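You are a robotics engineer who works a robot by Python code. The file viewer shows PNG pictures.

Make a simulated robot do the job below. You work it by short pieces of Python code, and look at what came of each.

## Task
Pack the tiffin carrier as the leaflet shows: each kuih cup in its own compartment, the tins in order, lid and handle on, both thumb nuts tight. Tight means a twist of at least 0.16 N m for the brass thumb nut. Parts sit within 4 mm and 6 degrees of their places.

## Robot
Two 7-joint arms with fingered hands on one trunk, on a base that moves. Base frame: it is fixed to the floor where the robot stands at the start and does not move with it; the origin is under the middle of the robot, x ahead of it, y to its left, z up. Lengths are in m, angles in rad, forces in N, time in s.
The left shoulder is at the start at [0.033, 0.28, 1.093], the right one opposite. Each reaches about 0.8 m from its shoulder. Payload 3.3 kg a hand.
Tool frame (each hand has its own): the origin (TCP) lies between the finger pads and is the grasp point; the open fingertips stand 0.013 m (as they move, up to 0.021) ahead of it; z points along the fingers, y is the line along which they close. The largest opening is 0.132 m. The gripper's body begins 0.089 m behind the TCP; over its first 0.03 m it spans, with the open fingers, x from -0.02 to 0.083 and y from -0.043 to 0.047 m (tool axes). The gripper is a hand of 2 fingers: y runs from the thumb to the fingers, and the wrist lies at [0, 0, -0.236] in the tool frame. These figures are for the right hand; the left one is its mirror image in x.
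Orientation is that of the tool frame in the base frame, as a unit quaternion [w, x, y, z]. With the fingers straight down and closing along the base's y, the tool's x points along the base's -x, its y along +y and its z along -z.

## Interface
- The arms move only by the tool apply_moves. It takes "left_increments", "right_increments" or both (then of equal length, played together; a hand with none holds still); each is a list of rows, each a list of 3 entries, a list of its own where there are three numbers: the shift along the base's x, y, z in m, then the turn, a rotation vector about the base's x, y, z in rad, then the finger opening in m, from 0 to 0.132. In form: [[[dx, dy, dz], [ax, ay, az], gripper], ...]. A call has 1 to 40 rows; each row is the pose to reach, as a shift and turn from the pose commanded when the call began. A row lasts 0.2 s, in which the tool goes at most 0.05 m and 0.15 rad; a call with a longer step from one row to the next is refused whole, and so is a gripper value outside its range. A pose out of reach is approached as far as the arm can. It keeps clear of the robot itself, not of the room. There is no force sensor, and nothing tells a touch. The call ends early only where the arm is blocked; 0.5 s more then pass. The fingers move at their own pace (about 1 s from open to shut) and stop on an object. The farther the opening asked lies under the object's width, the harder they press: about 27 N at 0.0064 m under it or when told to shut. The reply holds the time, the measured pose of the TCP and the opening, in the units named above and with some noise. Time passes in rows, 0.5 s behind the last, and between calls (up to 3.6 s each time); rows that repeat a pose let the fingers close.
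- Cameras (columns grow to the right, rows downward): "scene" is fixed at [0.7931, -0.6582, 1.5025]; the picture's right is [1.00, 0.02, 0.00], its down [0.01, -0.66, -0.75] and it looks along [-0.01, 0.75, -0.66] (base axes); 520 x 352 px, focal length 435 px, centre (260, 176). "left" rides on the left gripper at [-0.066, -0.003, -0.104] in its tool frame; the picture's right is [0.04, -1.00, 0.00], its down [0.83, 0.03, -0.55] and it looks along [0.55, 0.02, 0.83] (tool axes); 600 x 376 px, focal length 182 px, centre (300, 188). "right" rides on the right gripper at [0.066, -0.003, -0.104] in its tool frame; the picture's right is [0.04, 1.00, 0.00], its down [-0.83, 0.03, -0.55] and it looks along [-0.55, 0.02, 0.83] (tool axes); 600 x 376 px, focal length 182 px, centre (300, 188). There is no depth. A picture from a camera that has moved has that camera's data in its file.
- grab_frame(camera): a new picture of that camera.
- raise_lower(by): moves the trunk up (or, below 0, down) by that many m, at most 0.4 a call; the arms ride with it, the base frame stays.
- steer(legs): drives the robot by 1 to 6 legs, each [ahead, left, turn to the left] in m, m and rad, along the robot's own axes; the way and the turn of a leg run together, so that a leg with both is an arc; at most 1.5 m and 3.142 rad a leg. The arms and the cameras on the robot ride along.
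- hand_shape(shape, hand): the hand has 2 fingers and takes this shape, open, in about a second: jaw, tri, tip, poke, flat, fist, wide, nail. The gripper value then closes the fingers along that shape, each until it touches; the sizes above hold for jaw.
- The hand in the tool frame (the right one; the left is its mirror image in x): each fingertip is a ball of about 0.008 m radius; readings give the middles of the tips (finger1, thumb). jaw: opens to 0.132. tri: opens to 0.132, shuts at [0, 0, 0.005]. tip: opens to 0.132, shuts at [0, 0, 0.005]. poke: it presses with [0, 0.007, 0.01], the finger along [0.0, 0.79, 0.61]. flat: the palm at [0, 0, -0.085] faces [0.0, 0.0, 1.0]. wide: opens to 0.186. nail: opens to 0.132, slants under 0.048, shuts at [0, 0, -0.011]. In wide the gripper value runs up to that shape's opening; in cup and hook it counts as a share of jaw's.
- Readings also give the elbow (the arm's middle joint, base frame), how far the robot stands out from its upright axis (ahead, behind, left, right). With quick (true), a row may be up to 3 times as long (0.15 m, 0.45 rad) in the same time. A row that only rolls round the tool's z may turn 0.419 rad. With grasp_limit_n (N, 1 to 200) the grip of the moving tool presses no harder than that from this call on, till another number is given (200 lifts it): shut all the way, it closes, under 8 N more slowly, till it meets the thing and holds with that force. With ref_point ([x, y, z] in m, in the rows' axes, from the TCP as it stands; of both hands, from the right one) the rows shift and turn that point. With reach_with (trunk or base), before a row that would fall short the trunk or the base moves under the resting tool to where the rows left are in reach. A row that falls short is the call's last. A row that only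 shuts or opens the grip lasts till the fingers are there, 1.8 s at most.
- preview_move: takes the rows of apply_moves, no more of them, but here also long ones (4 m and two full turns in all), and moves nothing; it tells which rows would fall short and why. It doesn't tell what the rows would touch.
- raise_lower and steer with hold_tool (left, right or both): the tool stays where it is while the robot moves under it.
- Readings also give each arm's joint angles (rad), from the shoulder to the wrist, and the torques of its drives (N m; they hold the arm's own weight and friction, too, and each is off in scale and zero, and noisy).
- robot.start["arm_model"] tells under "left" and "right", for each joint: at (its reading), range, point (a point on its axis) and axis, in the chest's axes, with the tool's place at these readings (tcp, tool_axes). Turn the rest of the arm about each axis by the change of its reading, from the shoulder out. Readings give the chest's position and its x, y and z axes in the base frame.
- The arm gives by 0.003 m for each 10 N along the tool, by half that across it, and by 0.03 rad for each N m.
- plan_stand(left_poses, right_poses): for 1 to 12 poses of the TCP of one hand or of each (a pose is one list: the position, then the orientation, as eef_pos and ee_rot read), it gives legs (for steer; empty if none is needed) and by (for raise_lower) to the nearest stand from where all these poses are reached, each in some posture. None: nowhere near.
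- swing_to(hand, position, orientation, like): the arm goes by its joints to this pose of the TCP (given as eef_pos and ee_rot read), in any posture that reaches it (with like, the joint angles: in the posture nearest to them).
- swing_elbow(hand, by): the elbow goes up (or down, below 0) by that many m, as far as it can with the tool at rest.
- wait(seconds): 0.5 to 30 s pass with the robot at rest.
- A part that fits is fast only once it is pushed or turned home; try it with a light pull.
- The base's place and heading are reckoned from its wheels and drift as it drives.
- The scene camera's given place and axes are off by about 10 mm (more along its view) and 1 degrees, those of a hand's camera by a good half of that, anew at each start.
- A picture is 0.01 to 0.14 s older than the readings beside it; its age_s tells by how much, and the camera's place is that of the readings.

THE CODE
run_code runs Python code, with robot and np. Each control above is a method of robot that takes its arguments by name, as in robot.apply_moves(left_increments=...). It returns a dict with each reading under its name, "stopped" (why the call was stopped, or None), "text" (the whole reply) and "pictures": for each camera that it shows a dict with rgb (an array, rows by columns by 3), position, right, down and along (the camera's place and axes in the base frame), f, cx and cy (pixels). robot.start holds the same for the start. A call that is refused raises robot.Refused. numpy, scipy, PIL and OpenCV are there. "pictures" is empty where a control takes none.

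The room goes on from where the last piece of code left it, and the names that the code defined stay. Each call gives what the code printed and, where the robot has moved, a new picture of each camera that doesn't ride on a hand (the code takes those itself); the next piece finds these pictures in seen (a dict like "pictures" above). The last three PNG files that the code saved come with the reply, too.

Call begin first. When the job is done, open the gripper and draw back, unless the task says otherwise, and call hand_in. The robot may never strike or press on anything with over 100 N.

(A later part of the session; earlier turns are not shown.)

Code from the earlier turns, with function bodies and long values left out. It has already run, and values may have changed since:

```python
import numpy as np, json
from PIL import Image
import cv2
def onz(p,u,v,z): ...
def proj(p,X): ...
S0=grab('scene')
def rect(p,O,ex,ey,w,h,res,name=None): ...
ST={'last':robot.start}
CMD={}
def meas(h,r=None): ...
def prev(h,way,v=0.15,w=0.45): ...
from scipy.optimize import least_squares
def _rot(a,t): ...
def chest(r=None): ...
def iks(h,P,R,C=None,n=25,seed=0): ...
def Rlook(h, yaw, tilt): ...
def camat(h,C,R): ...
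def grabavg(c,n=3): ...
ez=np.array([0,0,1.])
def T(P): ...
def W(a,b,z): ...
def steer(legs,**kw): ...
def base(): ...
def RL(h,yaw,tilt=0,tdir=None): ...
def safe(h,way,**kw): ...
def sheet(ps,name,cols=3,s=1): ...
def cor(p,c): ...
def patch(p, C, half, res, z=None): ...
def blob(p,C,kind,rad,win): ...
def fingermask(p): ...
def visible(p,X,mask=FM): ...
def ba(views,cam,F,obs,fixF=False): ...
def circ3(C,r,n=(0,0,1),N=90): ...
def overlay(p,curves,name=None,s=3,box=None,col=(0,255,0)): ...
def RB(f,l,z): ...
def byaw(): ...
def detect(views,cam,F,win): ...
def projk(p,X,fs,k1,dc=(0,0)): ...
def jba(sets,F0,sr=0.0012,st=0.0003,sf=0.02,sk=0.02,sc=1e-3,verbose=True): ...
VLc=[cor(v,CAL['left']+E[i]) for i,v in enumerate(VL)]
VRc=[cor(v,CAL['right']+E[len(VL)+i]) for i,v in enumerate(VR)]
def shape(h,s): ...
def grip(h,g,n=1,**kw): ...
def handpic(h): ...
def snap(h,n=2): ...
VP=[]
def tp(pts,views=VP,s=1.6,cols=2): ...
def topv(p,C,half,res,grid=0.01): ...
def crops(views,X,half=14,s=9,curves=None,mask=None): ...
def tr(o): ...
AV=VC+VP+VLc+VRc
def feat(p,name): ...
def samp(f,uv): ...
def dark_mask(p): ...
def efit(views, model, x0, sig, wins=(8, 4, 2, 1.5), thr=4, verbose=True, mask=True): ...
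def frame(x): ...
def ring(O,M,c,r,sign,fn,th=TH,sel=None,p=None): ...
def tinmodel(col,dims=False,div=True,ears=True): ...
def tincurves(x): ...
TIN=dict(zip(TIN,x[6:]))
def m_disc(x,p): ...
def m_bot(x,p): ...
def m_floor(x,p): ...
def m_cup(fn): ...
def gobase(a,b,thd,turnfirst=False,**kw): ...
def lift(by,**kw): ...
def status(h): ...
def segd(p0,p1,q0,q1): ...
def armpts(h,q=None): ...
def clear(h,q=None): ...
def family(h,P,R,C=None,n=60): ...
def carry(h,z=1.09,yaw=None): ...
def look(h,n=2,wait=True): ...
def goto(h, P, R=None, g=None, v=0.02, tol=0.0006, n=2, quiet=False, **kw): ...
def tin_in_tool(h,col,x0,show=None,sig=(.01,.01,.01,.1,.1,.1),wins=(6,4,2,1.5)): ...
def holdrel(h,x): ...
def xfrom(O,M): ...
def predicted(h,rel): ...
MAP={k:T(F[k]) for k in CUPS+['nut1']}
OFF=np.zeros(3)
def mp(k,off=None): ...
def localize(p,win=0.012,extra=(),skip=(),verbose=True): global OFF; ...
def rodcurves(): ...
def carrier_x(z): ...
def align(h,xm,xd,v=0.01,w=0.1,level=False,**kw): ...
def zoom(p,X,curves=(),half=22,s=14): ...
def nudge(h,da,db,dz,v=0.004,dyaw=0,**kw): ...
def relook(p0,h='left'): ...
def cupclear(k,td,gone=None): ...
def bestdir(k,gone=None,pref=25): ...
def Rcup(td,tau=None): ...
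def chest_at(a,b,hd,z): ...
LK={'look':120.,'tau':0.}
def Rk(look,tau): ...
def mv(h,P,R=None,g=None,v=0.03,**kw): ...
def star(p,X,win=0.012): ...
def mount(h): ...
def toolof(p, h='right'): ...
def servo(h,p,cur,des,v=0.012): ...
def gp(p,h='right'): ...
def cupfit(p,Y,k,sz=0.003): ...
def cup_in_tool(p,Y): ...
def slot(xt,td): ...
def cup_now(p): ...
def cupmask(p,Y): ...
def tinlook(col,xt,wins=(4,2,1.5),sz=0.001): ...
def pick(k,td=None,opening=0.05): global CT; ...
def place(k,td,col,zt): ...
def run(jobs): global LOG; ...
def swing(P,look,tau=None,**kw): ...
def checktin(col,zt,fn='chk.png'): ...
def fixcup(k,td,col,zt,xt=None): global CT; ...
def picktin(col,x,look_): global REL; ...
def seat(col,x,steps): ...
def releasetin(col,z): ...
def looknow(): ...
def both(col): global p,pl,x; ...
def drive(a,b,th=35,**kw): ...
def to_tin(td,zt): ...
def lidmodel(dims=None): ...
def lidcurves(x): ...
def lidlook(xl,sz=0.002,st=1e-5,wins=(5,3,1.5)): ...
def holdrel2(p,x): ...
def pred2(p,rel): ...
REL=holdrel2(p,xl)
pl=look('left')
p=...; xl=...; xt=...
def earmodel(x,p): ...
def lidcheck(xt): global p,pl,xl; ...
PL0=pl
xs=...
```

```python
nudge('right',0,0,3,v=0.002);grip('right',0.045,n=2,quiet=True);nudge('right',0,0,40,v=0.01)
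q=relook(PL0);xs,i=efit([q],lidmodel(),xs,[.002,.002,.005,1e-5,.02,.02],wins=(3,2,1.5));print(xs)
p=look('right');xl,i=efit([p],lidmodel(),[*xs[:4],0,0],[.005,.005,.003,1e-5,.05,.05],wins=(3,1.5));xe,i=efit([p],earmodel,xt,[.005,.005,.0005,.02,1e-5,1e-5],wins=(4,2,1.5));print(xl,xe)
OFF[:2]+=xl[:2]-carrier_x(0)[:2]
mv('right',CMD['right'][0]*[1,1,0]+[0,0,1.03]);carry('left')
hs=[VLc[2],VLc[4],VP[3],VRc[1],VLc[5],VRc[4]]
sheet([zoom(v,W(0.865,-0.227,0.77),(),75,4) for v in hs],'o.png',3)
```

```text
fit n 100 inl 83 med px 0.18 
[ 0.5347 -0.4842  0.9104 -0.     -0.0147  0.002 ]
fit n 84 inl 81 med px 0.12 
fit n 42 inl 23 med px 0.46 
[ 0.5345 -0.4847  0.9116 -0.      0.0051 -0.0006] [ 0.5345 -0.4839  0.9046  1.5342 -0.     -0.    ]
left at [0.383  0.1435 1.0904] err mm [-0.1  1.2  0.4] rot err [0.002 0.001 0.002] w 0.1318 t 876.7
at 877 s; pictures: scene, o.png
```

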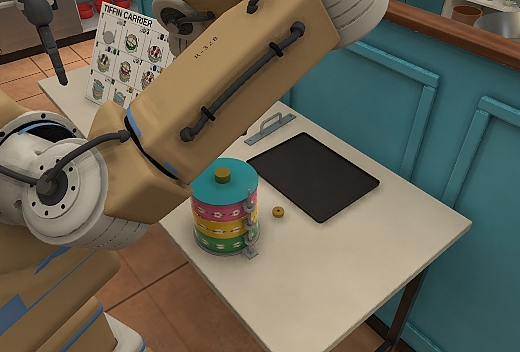

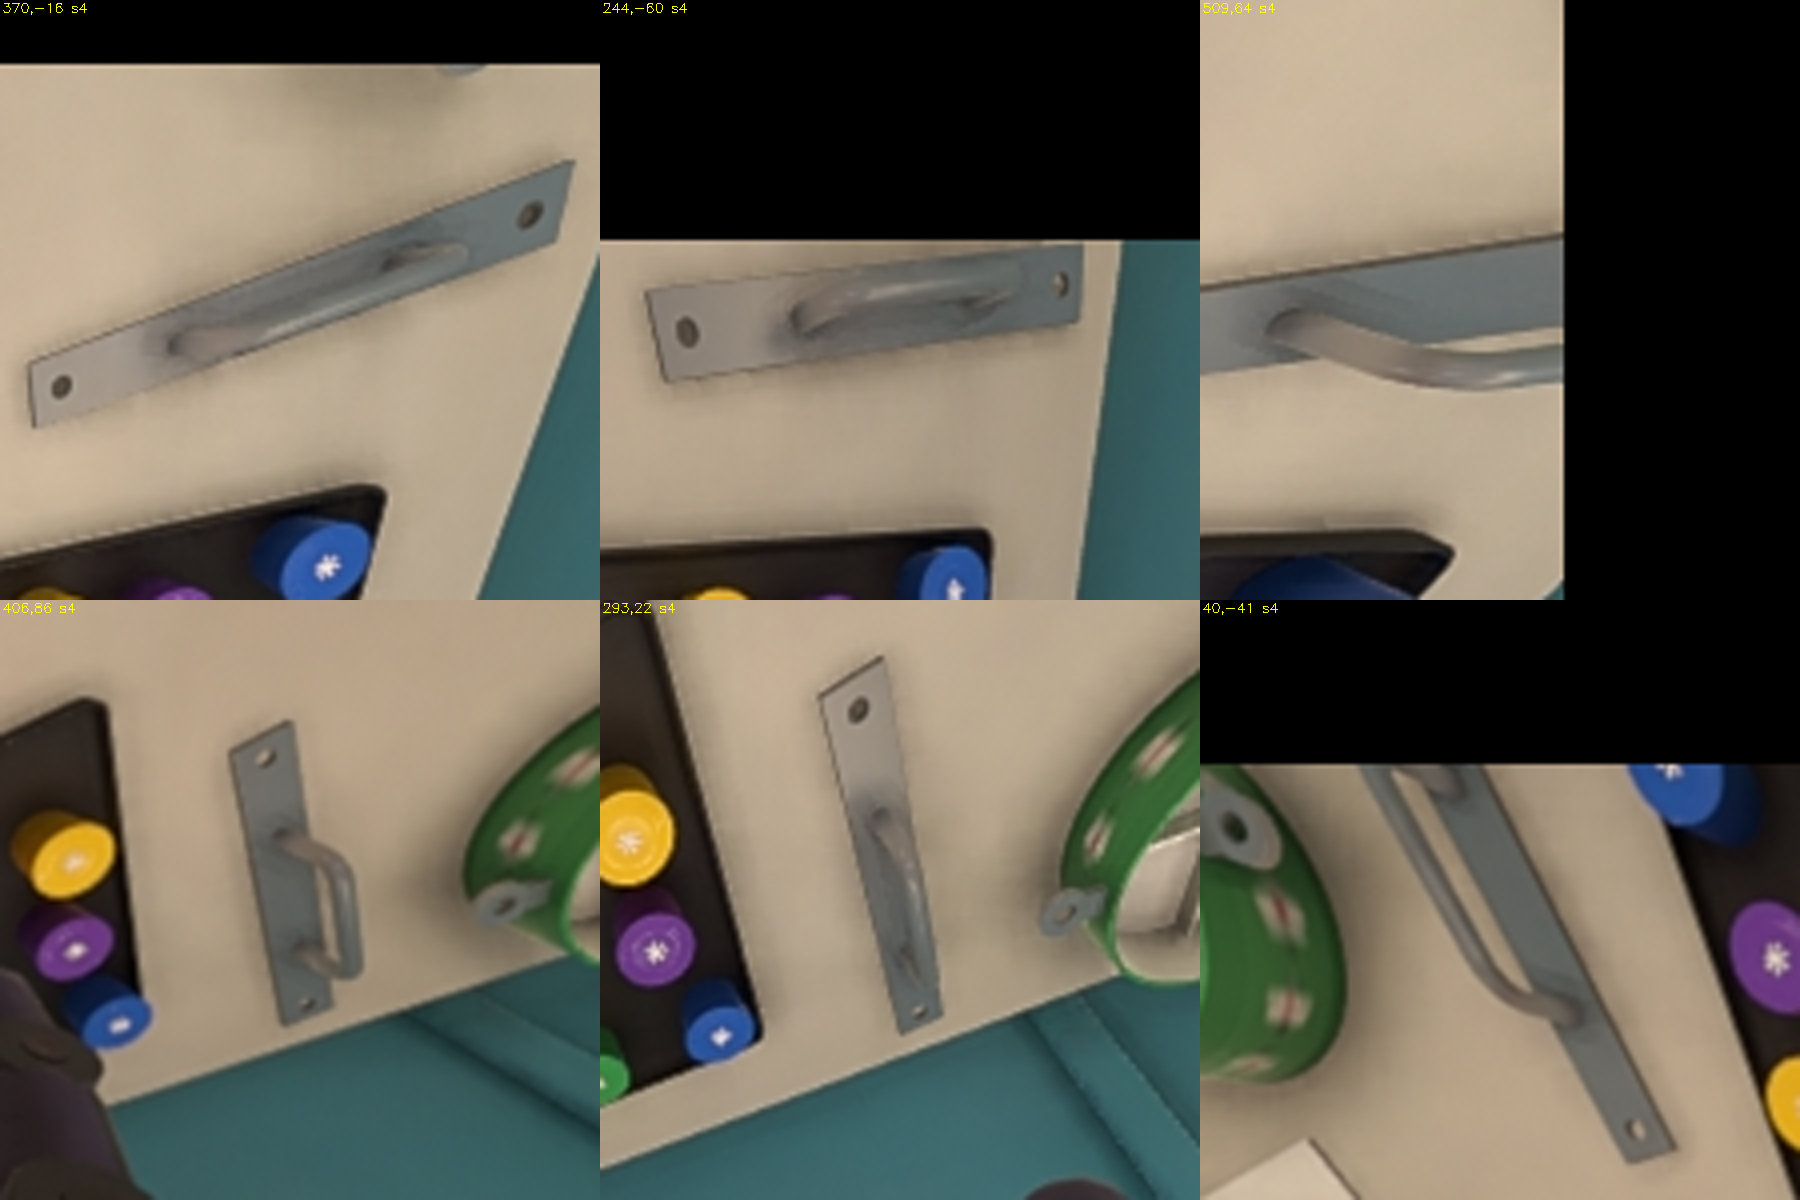

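```python
org=[(370,-16),(244,-60),(509,64),(406,86),(293,22),(40,-41)]
def hp(l): return tr([(hs[i],org[i][0]+(u%600)/4,org[i][1]+(v%600)/4) for i,u,v in l])
h1=hp([(0,61,386),(1,687,332),(3,265,757),(4,858,710),(5,1635,1130)])
h2=hp([(0,530,215),(1,1060,285),(3,306,1003),(4,919,1011)])
c1=hp([(0,29,362),(1,647,292),(3,290,720),(4,883,658),(5,1629,1163)])
c2=hp([(0,34,427),(1,667,381),(3,230,751),(4,820,697),(5,1675,1149)])
print(np.linalg.norm(h1-h2),np.linalg.norm(c1-c2))
hc=T((h1+h2)/2);hy=np.arctan2(*T(h2-h1)[[1,0]]);print(hc,hy)
HD=dict(L=0.1,w=0.014,t=0.003,h=0.034,r=0.0045)
def seg(O,M,A,B,out,fn,p,n=14,sel=None):
    s=np.linspace(0.06,0.94,n)[:,None];X=O+(np.array(A)+s*(np.array(B)-np.array(A)))@M.T;t=M@(np.array(B)-np.array(A));t=t/np.linalg.norm(t);o=M@np.array(out,float)
    d=p['position']-X;cs=(d@o)/np.linalg.norm(d,axis=1)
    return (X,(t,o,sel(cs) if sel else None),fn,'edge')
def platemodel(dims=False):
    def m(x,p):
        O,M=frame(x);D=dict(zip(HD,x[6:])) if dims else HD;L,w,t=D['L'],D['w'],D['t'];out=[]
        for z,sel in((0,lambda c:c<0),(-t,lambda c:c>=0)):
            for s in(1,-1):
                out.append(seg(O,M,(-L,s*w,z),(L,s*w,z),(0,s,0),'grey',p,30,sel));out.append(seg(O,M,(s*L,-w,z),(s*L,w,z),(s,0,0),'grey',p,8,sel))
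        return out
    return m
x,i=efit(AV,platemodel(True),[*hc,hy,0,0]+list(HD.values()),[.003,.003,.003,.02,1e-5,1e-5,.003,.003,.002,1e-6,1e-6],wins=(3,2,1.5));print(x)
HD=dict(zip(HD,x[6:]));MAP['handle']=x[:3].copy();HY=x[3]
def hcurves(x,bail=True):
    O,M=frame(x);L,w=HD['L'],HD['w'];cs=[O+np.array([[-L,-w,0],[L,-w,0],[L,w,0],[-L,w,0],[-L,-w,0]])@M.T]+[circ3(O+s*0.0873*M[:,0],0.004,M[:,2]) for s in(1,-1)]
    if bail: cs.append((O+np.array([[-0.04,0,0],[-0.04,0,HD['h']],[0.04,0,HD['h']],[0.04,0,0]])@M.T,(255,0,0)))
    return cs
O,M=frame(x)
sheet([rect(v,O-0.11*M[:,0]-0.01*ez,M[:,0],ez,0.22,0.06,0.00025) for v in(VRc[4],VRc[1],VP[3])],'o2.png',2)
sheet([zoom(v,O,hcurves(x),75,4) for v in(hs[0],hs[3],hs[5])],'o.png',3)
```

```text
[ 0.7774 -0.2385  0.7631] 0.5
[ 0.9499 -0.2178  0.7629] 0.3
[ 0.7647 -0.2272  0.7611] 0.4
[ 0.7675 -0.2524  0.7611] 0.5
0.17367731573320955 0.025370566916103322
[ 0.8636 -0.2282  0.763 ] 0.11936019829160757
fit n 1370 inl 1198 med px 0.26 
[ 0.8637 -0.2285  0.7623  0.1194 -0.     -0.      0.0985  0.0122 -0.002
  0.034   0.0045]
at 877 s; pictures: o2.png, o.png
```

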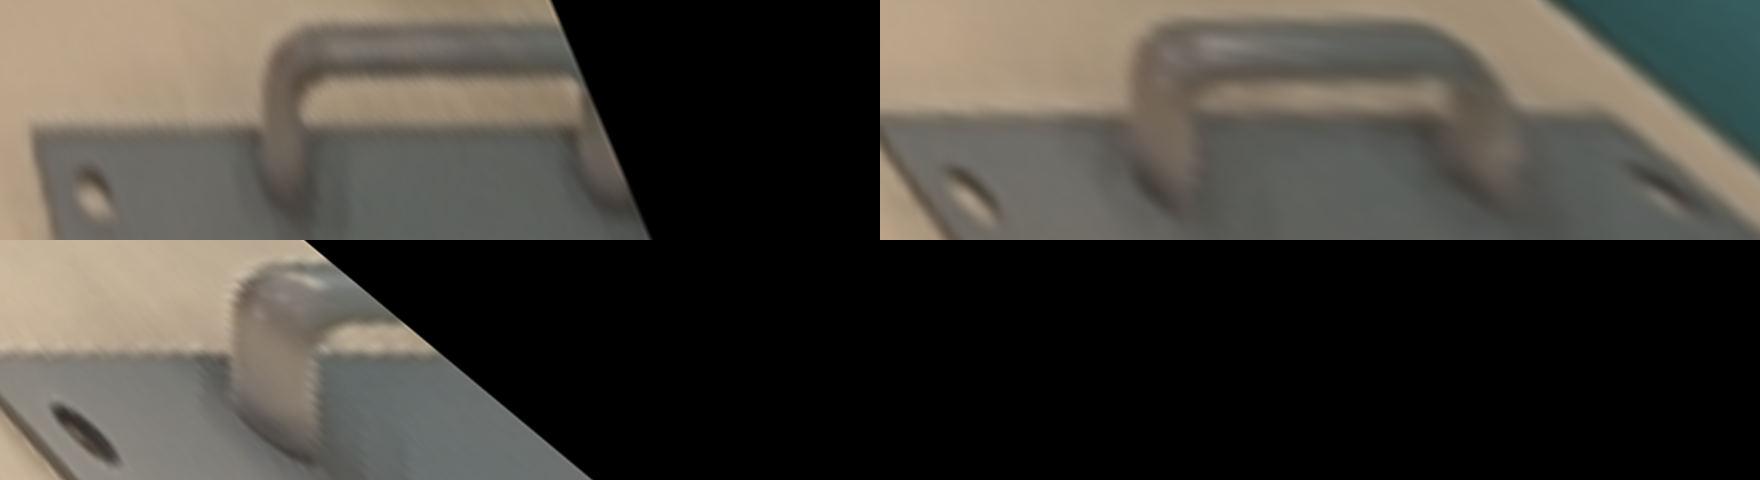

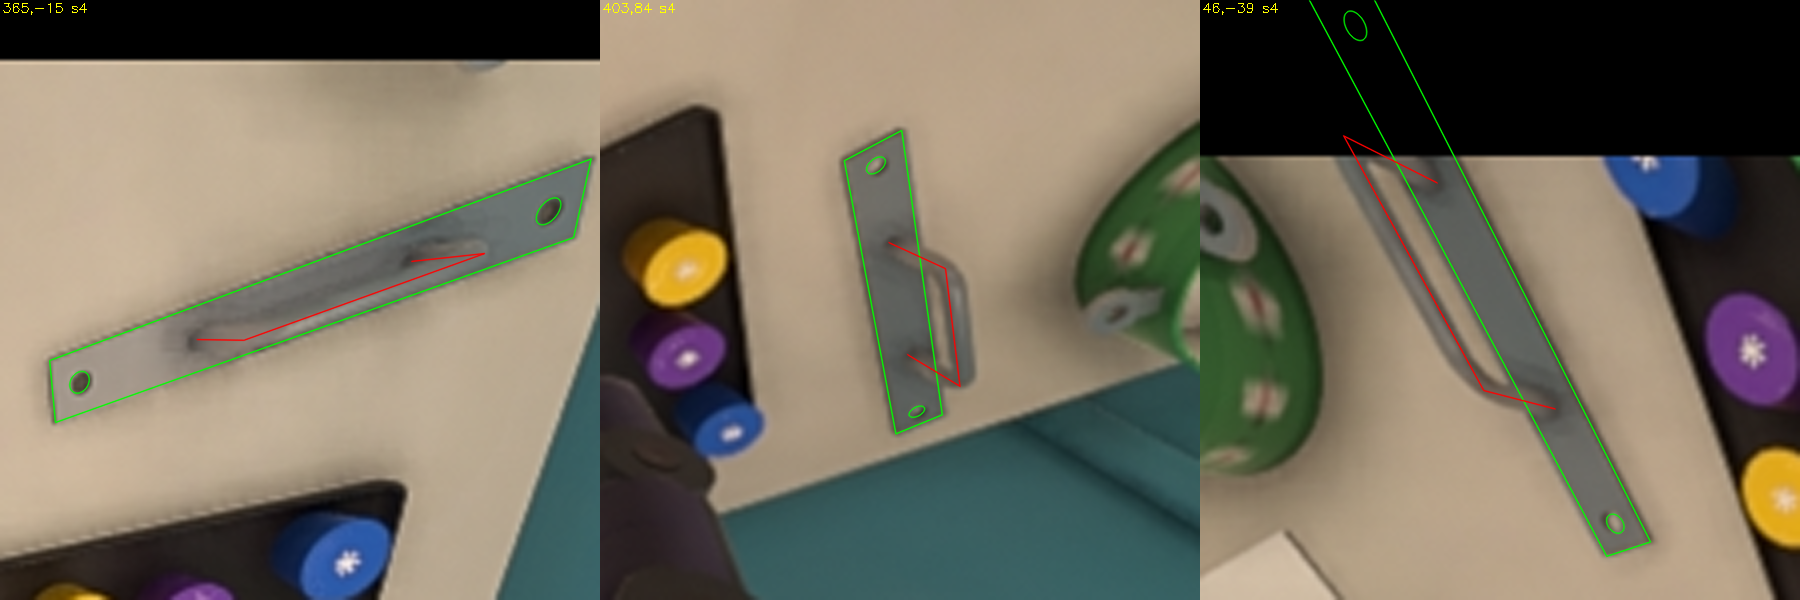

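```python
HD.update(L=0.0985,w=0.0125,t=0.003,h=0.038);HY=0.1194
grip('right',0.108,quiet=True)
mv('right',RB(0.44,-0.26,1.03))
drive(0.22,-0.23,42);print(LK)
t=mp('handle');lk=np.degrees(HY+OFF[2])+270
swing(CMD['right'][0],lk)
print(prev('right',[(t+[0,0,0.12],None,None),(t+[0,0,0.02],None,None)]))
mv('right',(t+CMD['right'][0])/2*[1,1,0]+[0,0,0.98],v=0.04);mv('right',t+[0,0,0.11],v=0.04);status('right');print(clear('right'))
p=look('right');xh,i=efit([p],platemodel(),[*T(t),HY+OFF[2],0,0],[.02,.02,.002,.05,1e-5,1e-5],wins=(10,5,2,1.5));print(xh,T(t))
overlay(p,hcurves(xh),'o.png',s=2.5,box=(100,40,500,300));
```

```text
base a,b,th [ 0.2294 -0.2445] 0.716 stopped None t 882.9
{'look': np.float64(247.81229748837535), 'tau': 22.0}
right hand would fall short: row 1, 2, 3 (row 1: joint 3, 7 at its end (1 is at the shoulder); short by 0.063 m and 0.0 rad; another posture of the arm reaches the last pose; with reach_with the robot looks for a place from which the rows are in reach)
right fingertips at the last pose, as now bent (base frame): [[0.869, 0.416, 0.778], [0.784, 0.327, 0.78]]
NOT MOVED: right hand would fall short: row 1 (row 1: joint 3, 7 at its end (1 is at the shoulder); short by 0.054 m and 0.0 rad; another posture of the arm reaches the last pose; with reach_with the robot looks for a place from which the rows are in reach)
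Traceback (most recent call last):
  File "code98", line 9, in <module>
    mv('right',(t+CMD['right'][0])/2*[1,1,0]+[0,0,0.98],v=0.04);mv('right',t+[0,0,0.11],v=0.04);status('right');print(clear('right'))
    ~~^^^^^^^^^^^^^^^^^^^^^^^^^^^^^^^^^^^^^^^^^^^^^^^^^^^^^^^^^
  File "code57", line 14, in mv
    if r is None or r['stopped']: raise RuntimeError('move failed')
                                  ^^^^^^^^^^^^^^^^^^^^^^^^^^^^^^^^^
RuntimeError: move failed
at 884 s; pictures: scene
```

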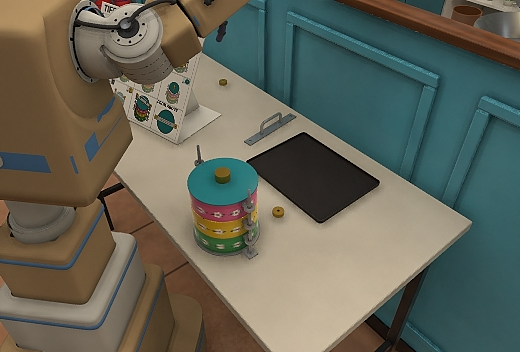

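```python
status('right');print(clear('right'))
S=grabavg('scene',4)
def shift(a,b,box):
    A=cv2.cvtColor(np.asarray(a['rgb']),cv2.COLOR_RGB2GRAY)[box[1]:box[3],box[0]:box[2]].astype(np.float32);B=cv2.cvtColor(np.asarray(b['rgb']),cv2.COLOR_RGB2GRAY)[box[1]:box[3],box[0]:box[2]].astype(np.float32)
    return np.round(cv2.phaseCorrelate(A,B,cv2.createHanningWindow(A.shape[::-1],cv2.CV_32F))[0],2)
print('leaflet',shift(S0,S,(140,90,225,138)),'tray',shift(S0,S,(335,175,385,225)),'carrier tab',shift(S0,S,(238,248,268,266)))
mv('right',CMD['right'][0]+W(-0.10,-0.06,0.0),v=0.02)
swing(CMD['right'][0],200,10);swing(CMD['right'][0]+W(0.02,0,0),95,0);status('right')
```

```text
right tcp [ 0.7291 -0.1524  1.0284] elbow [ 0.6966 -0.4723  1.3335] q [2.239, 0.829, -2.128, 1.89, -0.979, 0.344, -2.972] w 0.1065
{'leaf': [np.float64(0.489), np.float64(0.28), np.float64(0.078)], 'rods': [np.float64(0.292), np.float64(0.38), np.float64(0.303)]}
leaflet [-0.01  0.01] tray [-0.1  0. ] carrier tab [0.15 0.48]
right tcp [ 0.6487 -0.2134  1.0283] elbow [ 0.6759 -0.4182  1.3712] q [2.325, 0.6, -2.056, 2.114, -1.232, 0.482, 0.506] w 0.1065
at 893 s; pictures: scene
```

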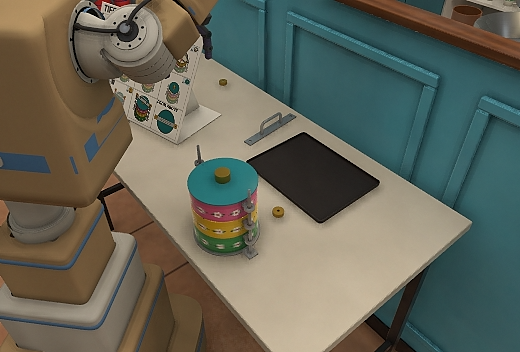

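```python
mv('right',W(0.70,-0.31,0.96),v=0.03)
drive(0.222,-0.18,46);print(LK);status('right')
t=mp('handle');lk=np.degrees(HY+OFF[2])+90
swing(W(0.78,-0.27,0.93),lk,0)
lift(-0.04)
print(prev('right',[(t+[0,0,0.11],None,None),(t+[0,0,0.02],None,None)]))
mv('right',t+[0,0,0.10],v=0.03);status('right');print(clear('right'))
p=look('right');xh,i=efit([p],platemodel(),[*T(t),HY+OFF[2],0,0],[.02,.02,.002,.05,1e-5,1e-5],wins=(10,5,2,1.5));print(xh,T(t))
overlay(p,hcurves(xh),'o.png',s=2.5,box=(100,20,500,280));
```

```text
base a,b,th [ 0.2314 -0.1924] 0.768 stopped None t 896.4
{'look': np.float64(98.40575232157579), 'tau': 0.0}
right tcp [ 0.7029 -0.228   0.9607] elbow [ 0.7088 -0.4291  1.3212] q [2.276, 0.956, -2.258, 2.208, -1.267, 0.241, 0.209] w 0.1065
chest z 1.1745 stopped None L [0.337  0.1965 1.0509] R [ 0.781  -0.2729  0.8902]
every row is in reach
right fingertips at the last pose, as now bent (base frame): [[0.785, 0.325, 0.776], [0.871, 0.415, 0.778]]
right tcp [ 0.8715 -0.2606  0.8619] elbow [ 0.7314 -0.4057  1.2184] q [1.885, 0.962, -2.145, 1.318, -1.279, 0.241, -0.546] w 0.1065
{'leaf': [np.float64(0.378), np.float64(0.227), np.float64(0.213)], 'rods': [np.float64(0.239), np.float64(0.332), np.float64(0.352)]}
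fit n 62 inl 52 med px 0.14 
[ 0.8732 -0.2583  0.7625  0.0789 -0.     -0.    ] [ 0.8699 -0.26    0.7623]
at 900 s; pictures: scene, o.png
```

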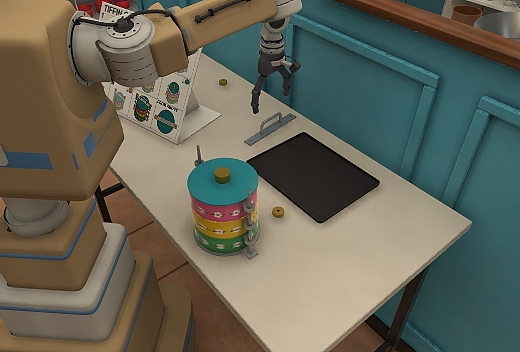

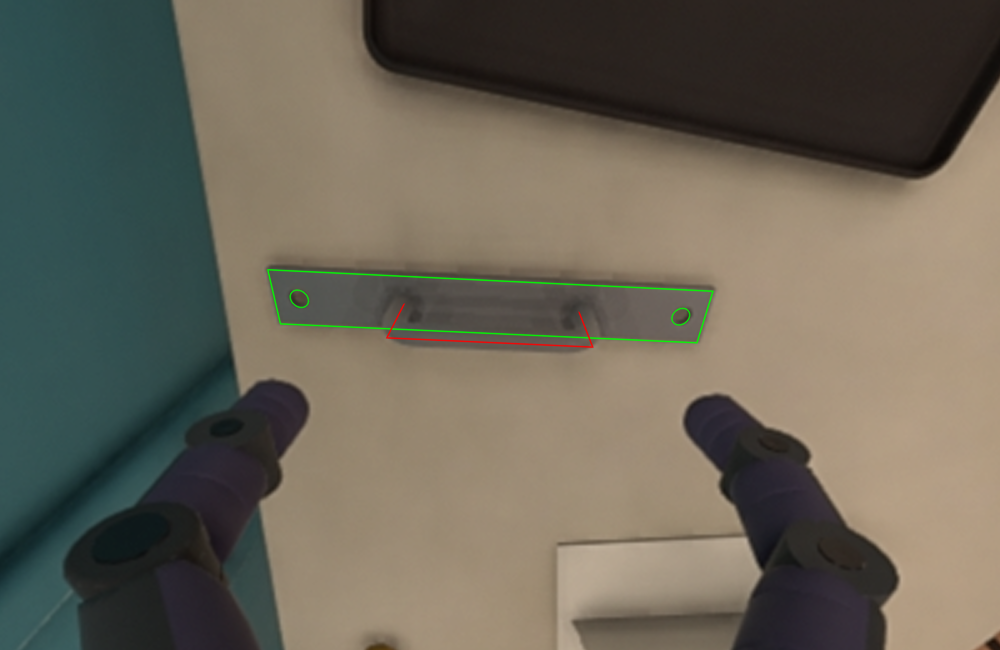

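```python
def hlook(xh,sz=0.0015,st=1e-5,wins=(5,3,1.5)):
    p=look('right');xh,i=efit([p],platemodel(),xh,[.01,.01,sz,.03,st,st],wins=wins,verbose=False);return p,xh,i
GP=np.array([0,0,0.005])
def yawerr(p,xh):
    d=T(toolof(p)[1].apply([0,1,0]));return (xh[3]-np.arctan2(d[1],d[0])+np.pi/2)%np.pi-np.pi/2
for dz in(0.05,0.03,0.019):
    nudge('right',0,0,0,dyaw=np.degrees(yawerr(p,xh)));servo('right',p,gp(p),W(xh[0],xh[1],xh[2]+dz),v=0.015 if dz>0.04 else 0.005)
    p,xh,i=hlook([*xh[:2],0.7628,*xh[3:]]);print(xh,i['inl'],'gp',np.round(T(gp(p)-W(*xh[:3]))*1000,1),'yaw',round(yawerr(p,xh),4));assert i['inl']>35
P,R=toolof(p);tips=[P+R.apply(t) for t in ST['last']['right_fingertips']];O,M=frame(xh)
overlay(p,hcurves(xh)+[(circ3(t,0.008,t-p['position']),(0,0,255)) for t in tips]+[(O+s*0.04*M[:,0]+0.019*ez,(255,255,0)) for s in(1,-1)],'o.png',s=5,box=(150,110,450,240));
```

```text
[ 0.8737 -0.2589  0.7624  0.0775 -0.      0.    ] 53 gp [-0.9  1.1 50. ] yaw -0.0045
[ 0.8748 -0.259   0.7633  0.079  -0.      0.    ] 47 gp [-0.5 -0.2 30.6] yaw 0.0052
[ 0.8736 -0.2577  0.7641  0.0789 -0.     -0.    ] 48 gp [-0.5  0.6 18.6] yaw -0.0037
at 906 s; pictures: scene, o.png
```

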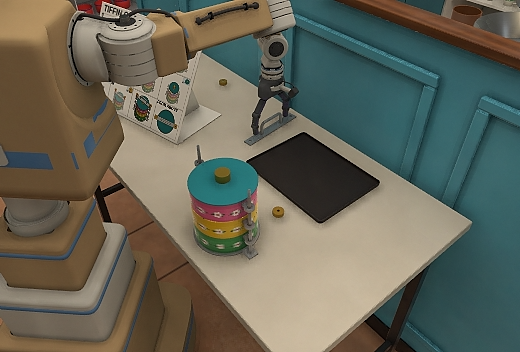

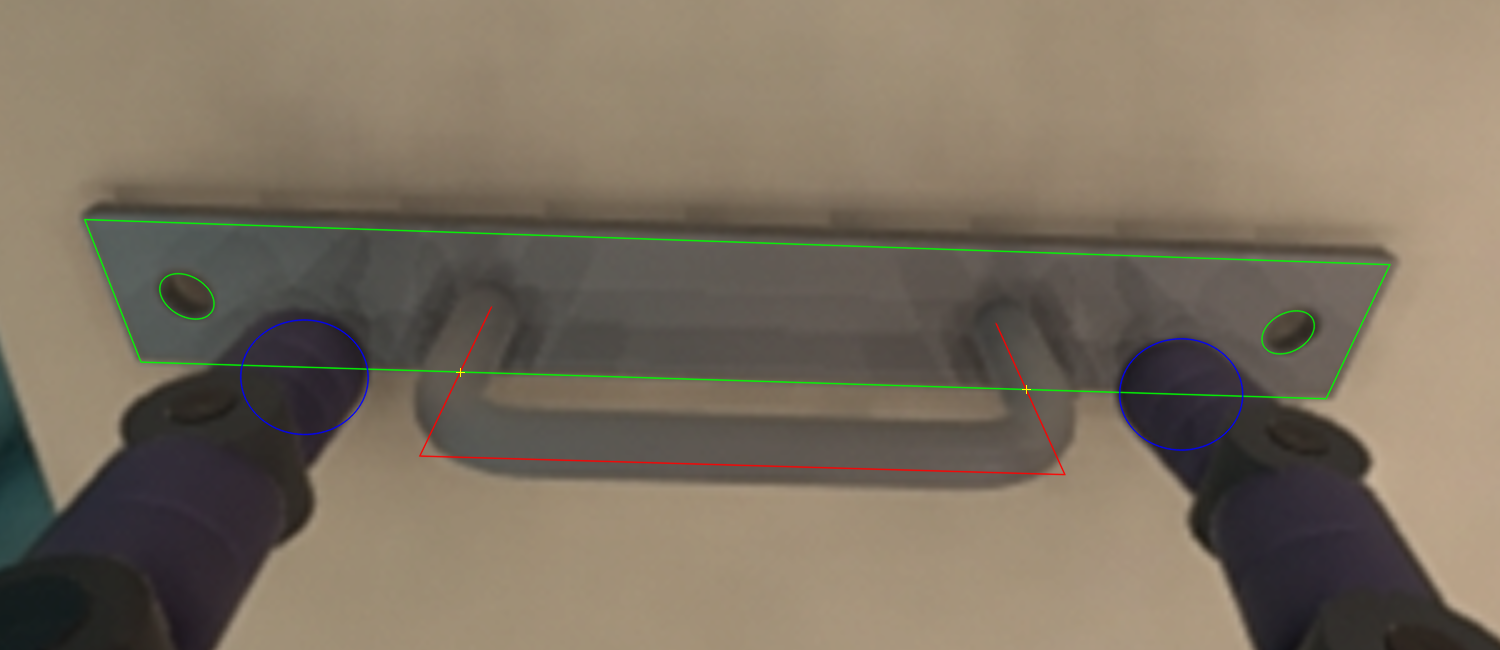

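```python
HD['h']=0.0365
nudge('right',0.4,-0.2,0)
grip('right',0.096,grasp_limit_n=10,quiet=True);grip('right',0.075,n=3)
nudge('right',0,0,35,v=0.005)
p,xh,i=hlook(xh+[0,0,0.035,0,0,0],0.003,0.05);print(xh,i['inl'],i['med'],'gp',np.round(T(gp(p)-W(*xh[:3]))*1000,1),'yaw',round(yawerr(p,xh),4),ST['last']['right_gripper_width'])
REL=holdrel2(p,xh)
overlay(p,hcurves(xh),'o.png',s=5,box=(150,110,450,240));
```

```text
right at [0.8309 0.3753 0.7871] err mm [-0.7 -0.1  0.1] rot err [-0.003  0.003  0.005] w 0.0803 t 909.4
[ 0.8737 -0.259   0.7933  0.0795  0.0072 -0.0023] 25 0.17428549091306728 gp [ 0.3  0.3 22.6] yaw -0.001 0.0802
at 912 s; pictures: scene, o.png
```

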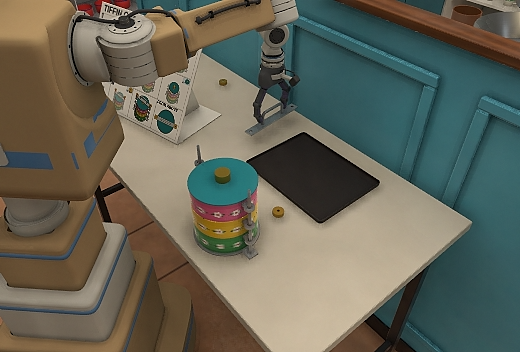

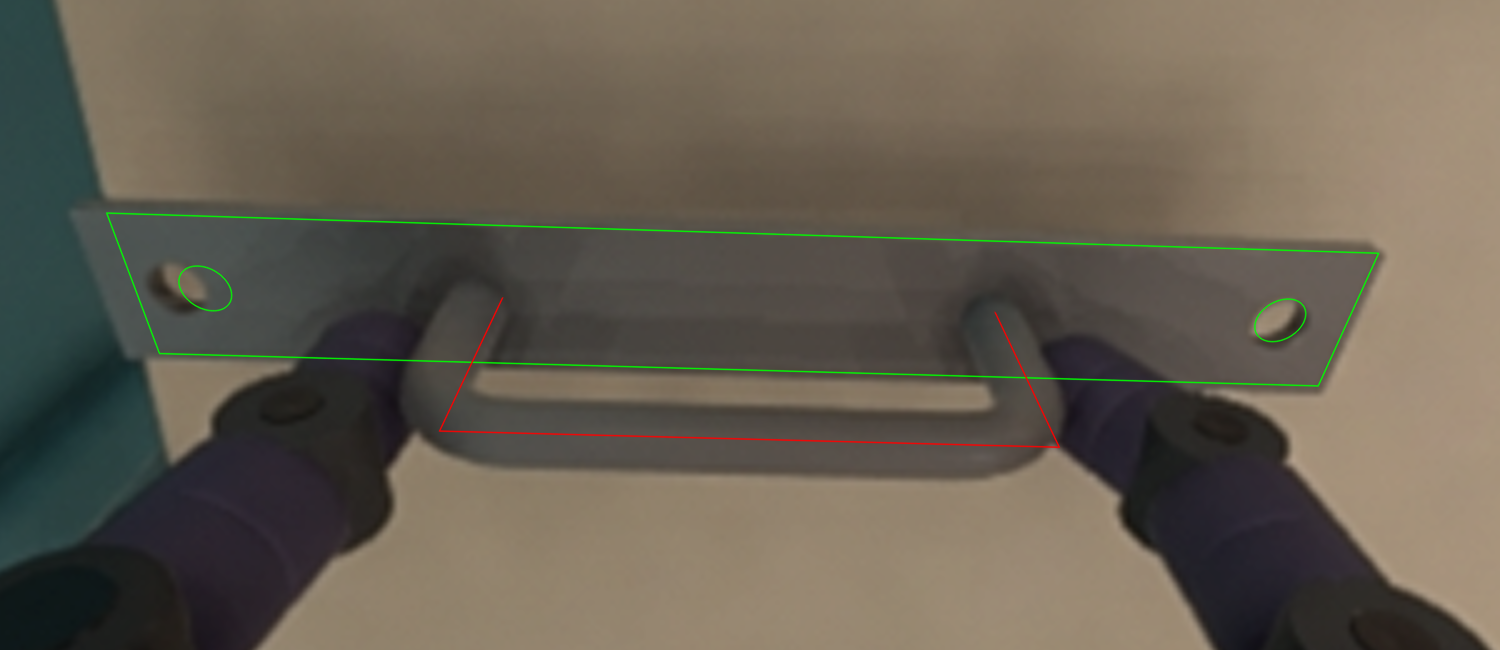

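```python
nudge('right',0,0,60,v=0.012);lift(0.04)
mv('right',W(0.76,-0.28,0.97),v=0.02);mv('right',W(0.66,-0.25,1.03),v=0.02);status('right')
drive(0.222,-0.30,46);mv('right',RB(0.38,-0.19,1.03),v=0.02)
drive(0.12,-0.43,20)
c=carrier_x(0);swing(W(c[0],c[1],1.005),np.degrees(c[3])-90,0,v=0.015,w=0.08)
r=safe('left',[(mp([0.505,-0.26,0.975]),RL('left',-85,12,-50),None)],w=0.15);status('left');status('right')
p=look('right');xh,i=efit([p],platemodel(),pred2(p,REL)+[0,0,0.004,0,0,0],[.005,.005,.005,.03,.03,.03],wins=(6,4,2,1.5));print(xh,c)
pl=snap('left')
a=overlay(p,hcurves(xh)+rodcurves(),s=3.6,box=(150,50,450,250));b=zoom(pl,mp('rodL'),rodcurves(),60,6)
Image.fromarray(np.hstack([a,b])).save('o.png')
```

```text
chest z 1.2174 stopped None L [0.3375 0.1957 1.0889] R [ 0.8747 -0.258   0.9208]
right tcp [ 0.6587 -0.254   1.0313] elbow [ 0.6876 -0.4631  1.3563] q [2.534, 0.995, -2.178, 2.424, -1.361, 0.473, 0.447] w 0.0748
base a,b,th [ 0.2238 -0.3132] 0.767 stopped None t 919.4
base a,b,th [ 0.1185 -0.4443] 0.308 stopped None t 925.3
left at [0.5705 0.1192 0.9745] err mm [-0.  -0.6 -0.5] rot err [-0.002  0.003  0.002] w 0.1318 t 931.6
left tcp [ 0.5101 -0.282   0.9745] elbow [ 0.3157 -0.0996  1.3349] q [2.028, 0.054, -2.03, 1.557, -0.929, 0.368, -0.213] w 0.1318
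right tcp [ 0.5334 -0.484   1.0052] elbow [ 0.4892 -0.6858  1.3512] q [2.114, 0.307, -1.953, 1.81, -1.243, 0.428, 1.82] w 0.0748
fit n 4 inl 4 med px 0.11 
[ 0.5191 -0.4857  1.0063 -1.5987 -0.0144 -0.0109] [ 0.5345 -0.4847  0.      1.5425  0.      0.    ]
at 932 s; pictures: scene, o.png
```

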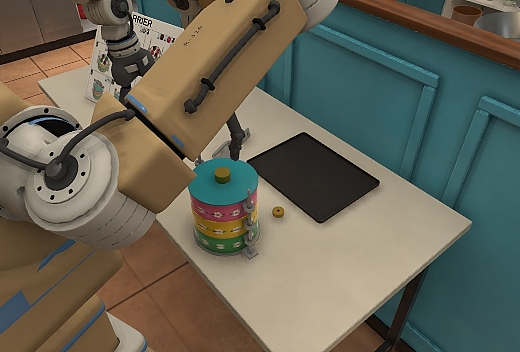

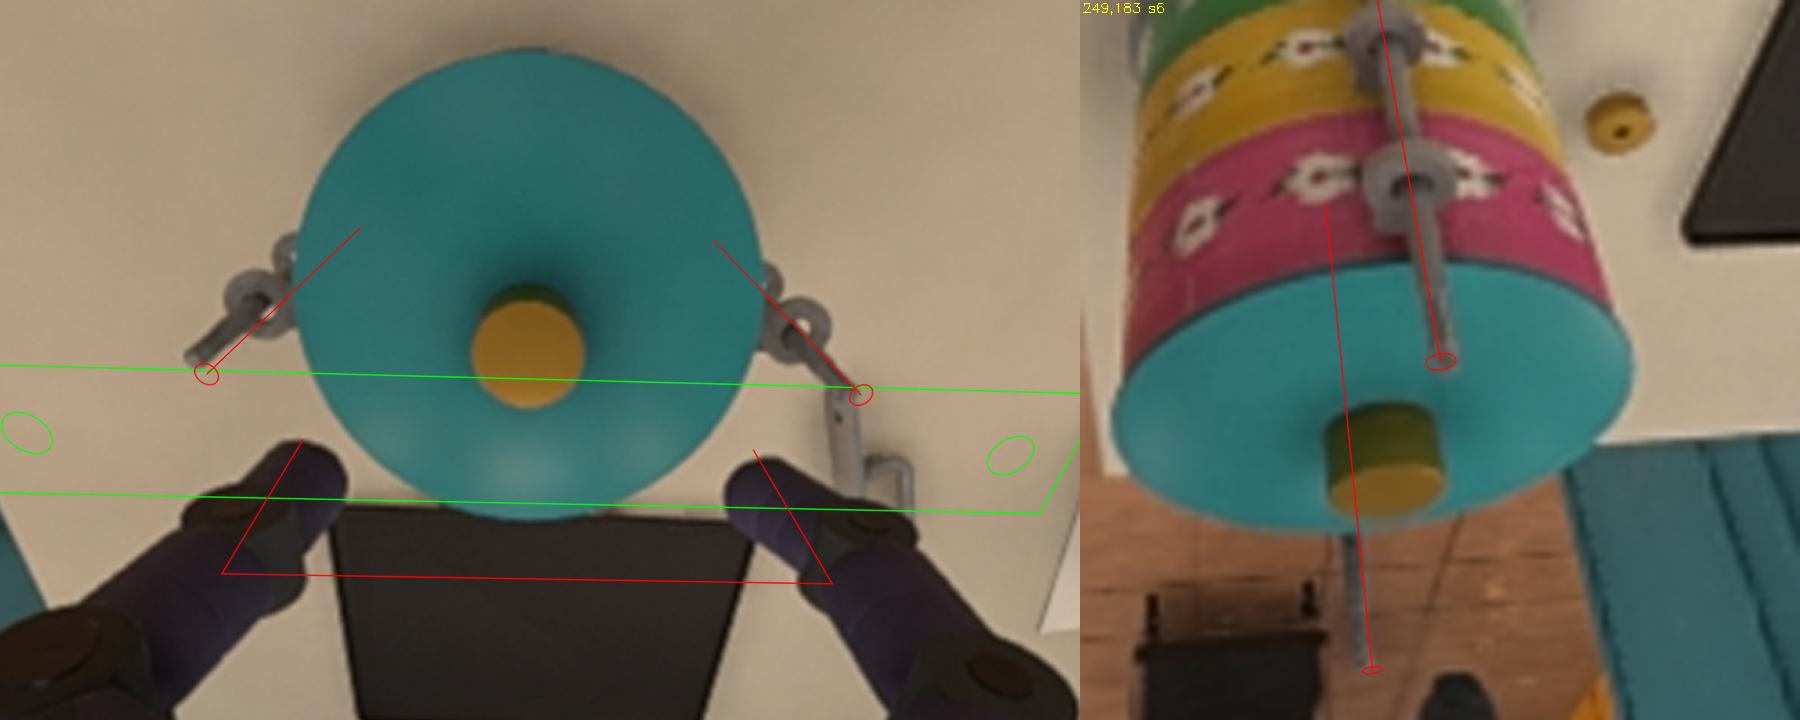

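```python
grip('right',0.132,quiet=True)
mv('right',RB(0.40,-0.25,1.03),v=0.03)
r=safe('left',[(mp([0.58,-0.25,1.0]),RL('left',0,10,0),None)],w=0.15);status('left')
pl1=look('left');S=grabavg('scene',4)
Image.fromarray(np.hstack([overlay(pl1,[],s=3.2,box=(130,80,470,300)),overlay(S,[],s=5.5,box=(170,70,320,198))])).save('o.png')
```

```text
left at [0.6223 0.1744 0.9985] err mm [-0.1 -0.6 -1.5] rot err [ 0.007  0.004 -0.007] w 0.1318 t 937.9
left tcp [ 0.5853 -0.274   0.9985] elbow [ 0.3392 -0.1905  1.3044] q [1.932, -0.271, -1.976, 0.829, -1.292, 0.447, 0.82] w 0.1318
at 938 s; pictures: scene, o.png
```

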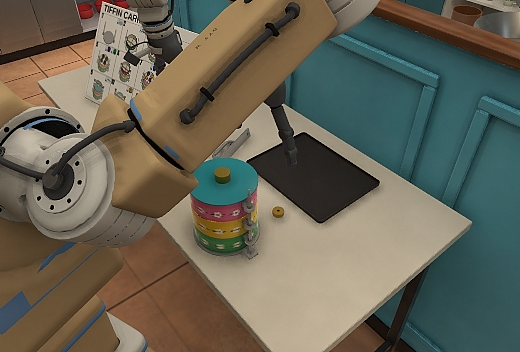

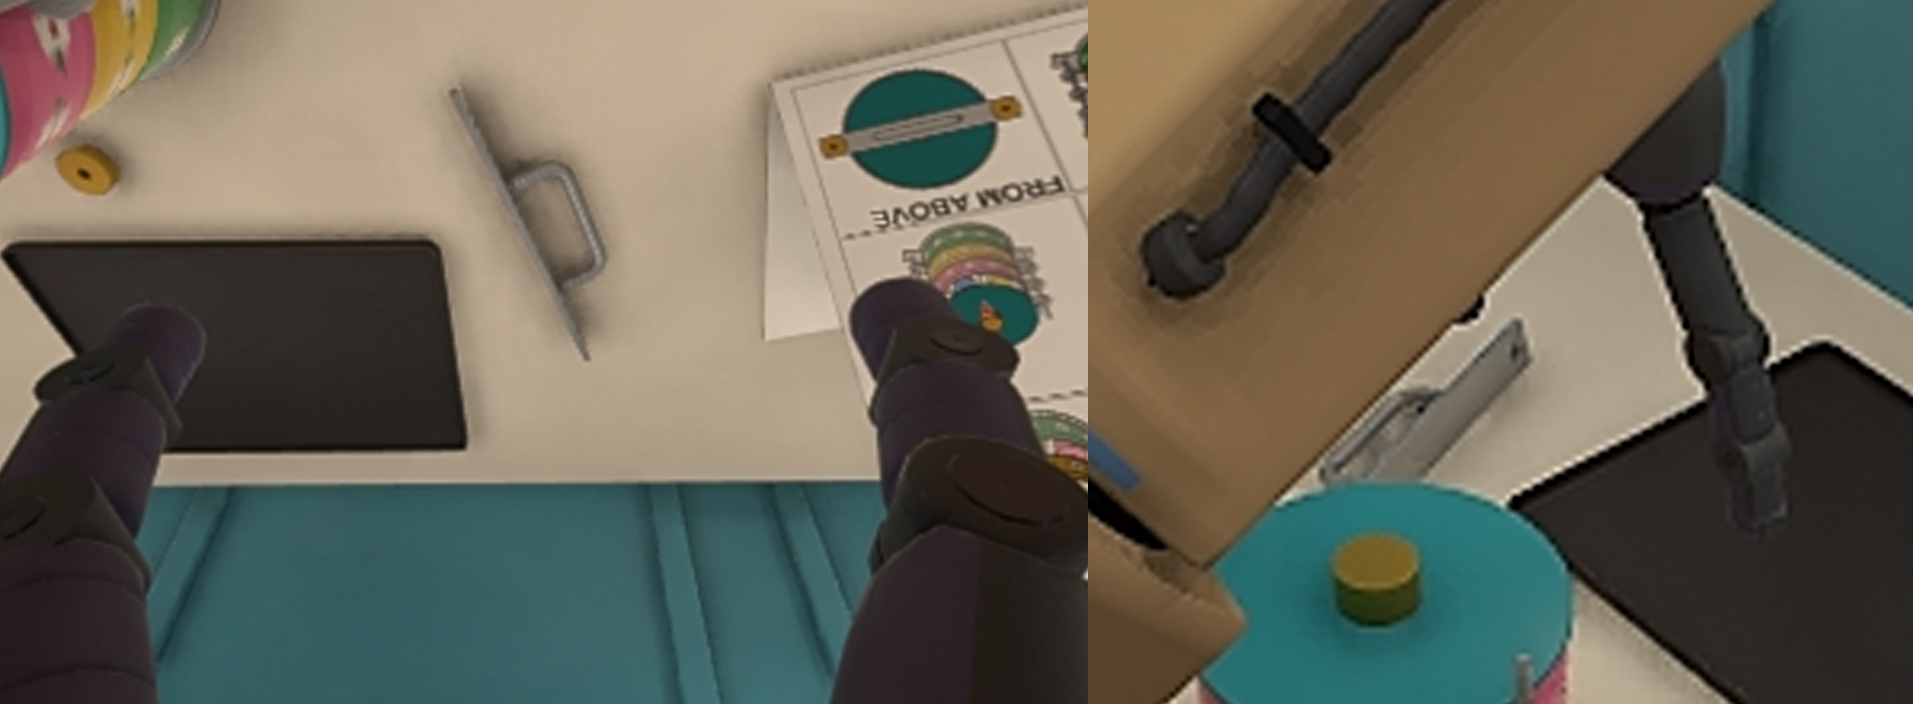

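```python
print('leaflet',shift(S0,S,(95,30,130,100)),'tray',shift(S0,S,(335,175,385,225)),'nut',shift(S0,S,(268,202,290,222)))
def lying(x):
    # x: a,b of plate-top centre, table z, yaw, lean ; bail points to the left of the axis
    ax=W(np.cos(x[3]),np.sin(x[3]),0);lf=np.cross(ez,ax);z=lf*np.cos(x[4])-ez*np.sin(x[4]);y=np.cross(z,ax)
    return W(x[0],x[1],x[2]+0.0125*np.cos(x[4])),np.stack([ax,y,z],1)
def lcurves(x):
    O,M=lying(x);L,w=HD['L'],HD['w']
    return [O+np.array([[-L,-w,0],[L,-w,0],[L,w,0],[-L,w,0],[-L,-w,0]])@M.T,(O+np.array([[-0.04,0,0],[-0.04,0,HD['h']],[0.04,0,HD['h']],[0.04,0,0]])@M.T,(255,0,0))]
e1=onz(pl1,130+454/3.2,80+90/3.2,0.7845);e2=onz(pl1,130+588/3.2,80+359/3.2,0.7845);print(T(e1),T(e2),np.linalg.norm(e1-e2))
ps=np.arctan2(*T(e2-e1)[[1,0]]);XL=np.array([*T((e1+e2)/2)[:2],0.76,ps,0.213]);print(XL)
carry('left')
mv('right',RB(0.36,-0.24,1.05))
drive(0.215,-0.21,25);status('right')
swing(W(XL[0]-0.05,XL[1]-0.02,1.0),np.degrees(XL[3])+90,0);mv('right',W(XL[0],XL[1],0.87),v=0.025);status('right');print(clear('right'))
p=look('right');overlay(p,lcurves(XL),'o.png',s=4,box=(130,30,470,230));
```

```text
leaflet [-0. -0.] tray [0.05 0.09] nut [ 0.09 -0.  ]
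[ 0.6121 -0.3128  0.7845] [ 0.8022 -0.2459  0.7845] 0.20150645728578226
[ 0.7071 -0.2794  0.76    0.3383  0.213 ]
left at [0.3907 0.145  1.0887] err mm [-1.4  1.4 -1.3] rot err [ 0.    -0.002 -0.006] w 0.1318 t 940.4
base a,b,th [ 0.2272 -0.2234] 0.417 stopped None t 944.1
right tcp [ 0.6512 -0.296   1.0503] elbow [ 0.6003 -0.5024  1.389 ] q [2.321, 0.536, -2.04, 1.986, -1.258, 0.532, 1.73] w 0.1316
right tcp [ 0.7059 -0.2803  0.8717] elbow [ 0.6485 -0.4556  1.2703] q [1.838, 0.442, -2.194, 1.649, -1.037, 0.187, -0.307] w 0.1316
{'leaf': [np.float64(0.461), np.float64(0.224), np.float64(0.176)], 'rods': [np.float64(0.31), np.float64(0.251), np.float64(0.194)]}
at 950 s; pictures: scene, o.png
```

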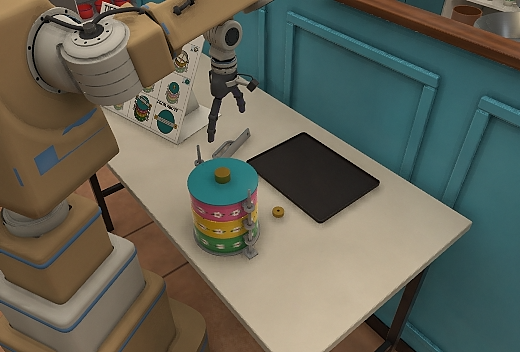

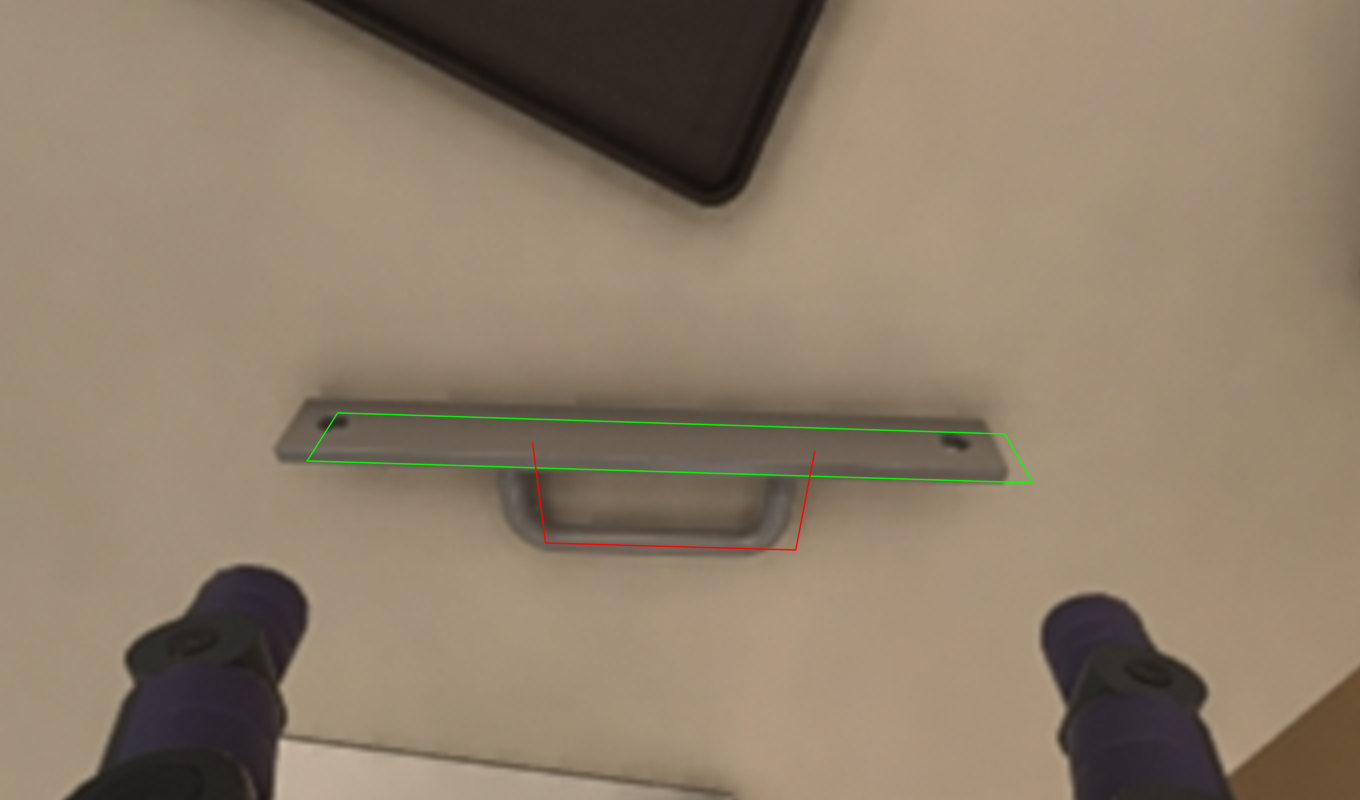

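```python
def lfit(p,pts,x0,s=4,o=(130,30)):
    def r(x):
        O,M=lying([x[0],x[1],x[2],x[3],0.213]);return np.r_[np.concatenate([proj(p,O+M@np.array(l))-(np.array(uv)/s+o) for l,uv in pts]),(x[2]-0.76)/0.002]
    so=least_squares(r,x0[:4],x_scale=0.003);print('res',np.round(so.fun,1));return np.r_[so.x,0.213]
O,M=lying(XL);sy=np.sign(M[2,1]);L_,w_=0.0985,0.0125*sy
XL=lfit(p,[((L_,-w_,-0.003),(307,400)),((-L_,-w_,-0.003),(984,420)),((L_,w_,0),(278,461)),((-L_,w_,0),(1007,480)),((0.087,0,-0.003),(333,423)),((-0.087,0,-0.003),(955,442))],XL);print(XL)
def legpt(x,z=0.016):
    O,M=lying(x);return O+z*M[:,2]
print(T(legpt(XL)))
grip('right',0.108,quiet=True)
swing(CMD['right'][0],np.degrees(XL[3])+90,15)
p=look('right');servo('right',p,gp(p),legpt(XL)+[0,0,0.025],v=0.015);status('right');print(clear('right'))
p=look('right');P,R=toolof(p);tips=[P+R.apply(t) for t in ST['last']['right_fingertips']]
overlay(p,lcurves(XL)+[(circ3(t,0.008,t-p['position']),(0,0,255)) for t in tips],'o.png',s=5,box=(150,100,450,240));
```

```text
res [ 0.   0.2 -0.   0.2 -0.1 -0.7 -0.2 -0.4 -0.   0.5  0.3  0.2  0. ]
[ 0.7146 -0.2776  0.7601  0.3411  0.213 ]
[ 0.7094 -0.2628  0.7689]
right tcp [ 0.7096 -0.2607  0.797 ] elbow [ 0.6295 -0.3475  1.2055] q [1.592, 0.07, -2.253, 1.23, -1.171, 0.138, -0.312] w 0.1064
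{'leaf': [np.float64(0.348), np.float64(0.133), np.float64(0.128)], 'rods': [np.float64(0.261), np.float64(0.226), np.float64(0.206)]}
at 955 s; pictures: scene, o.png
```

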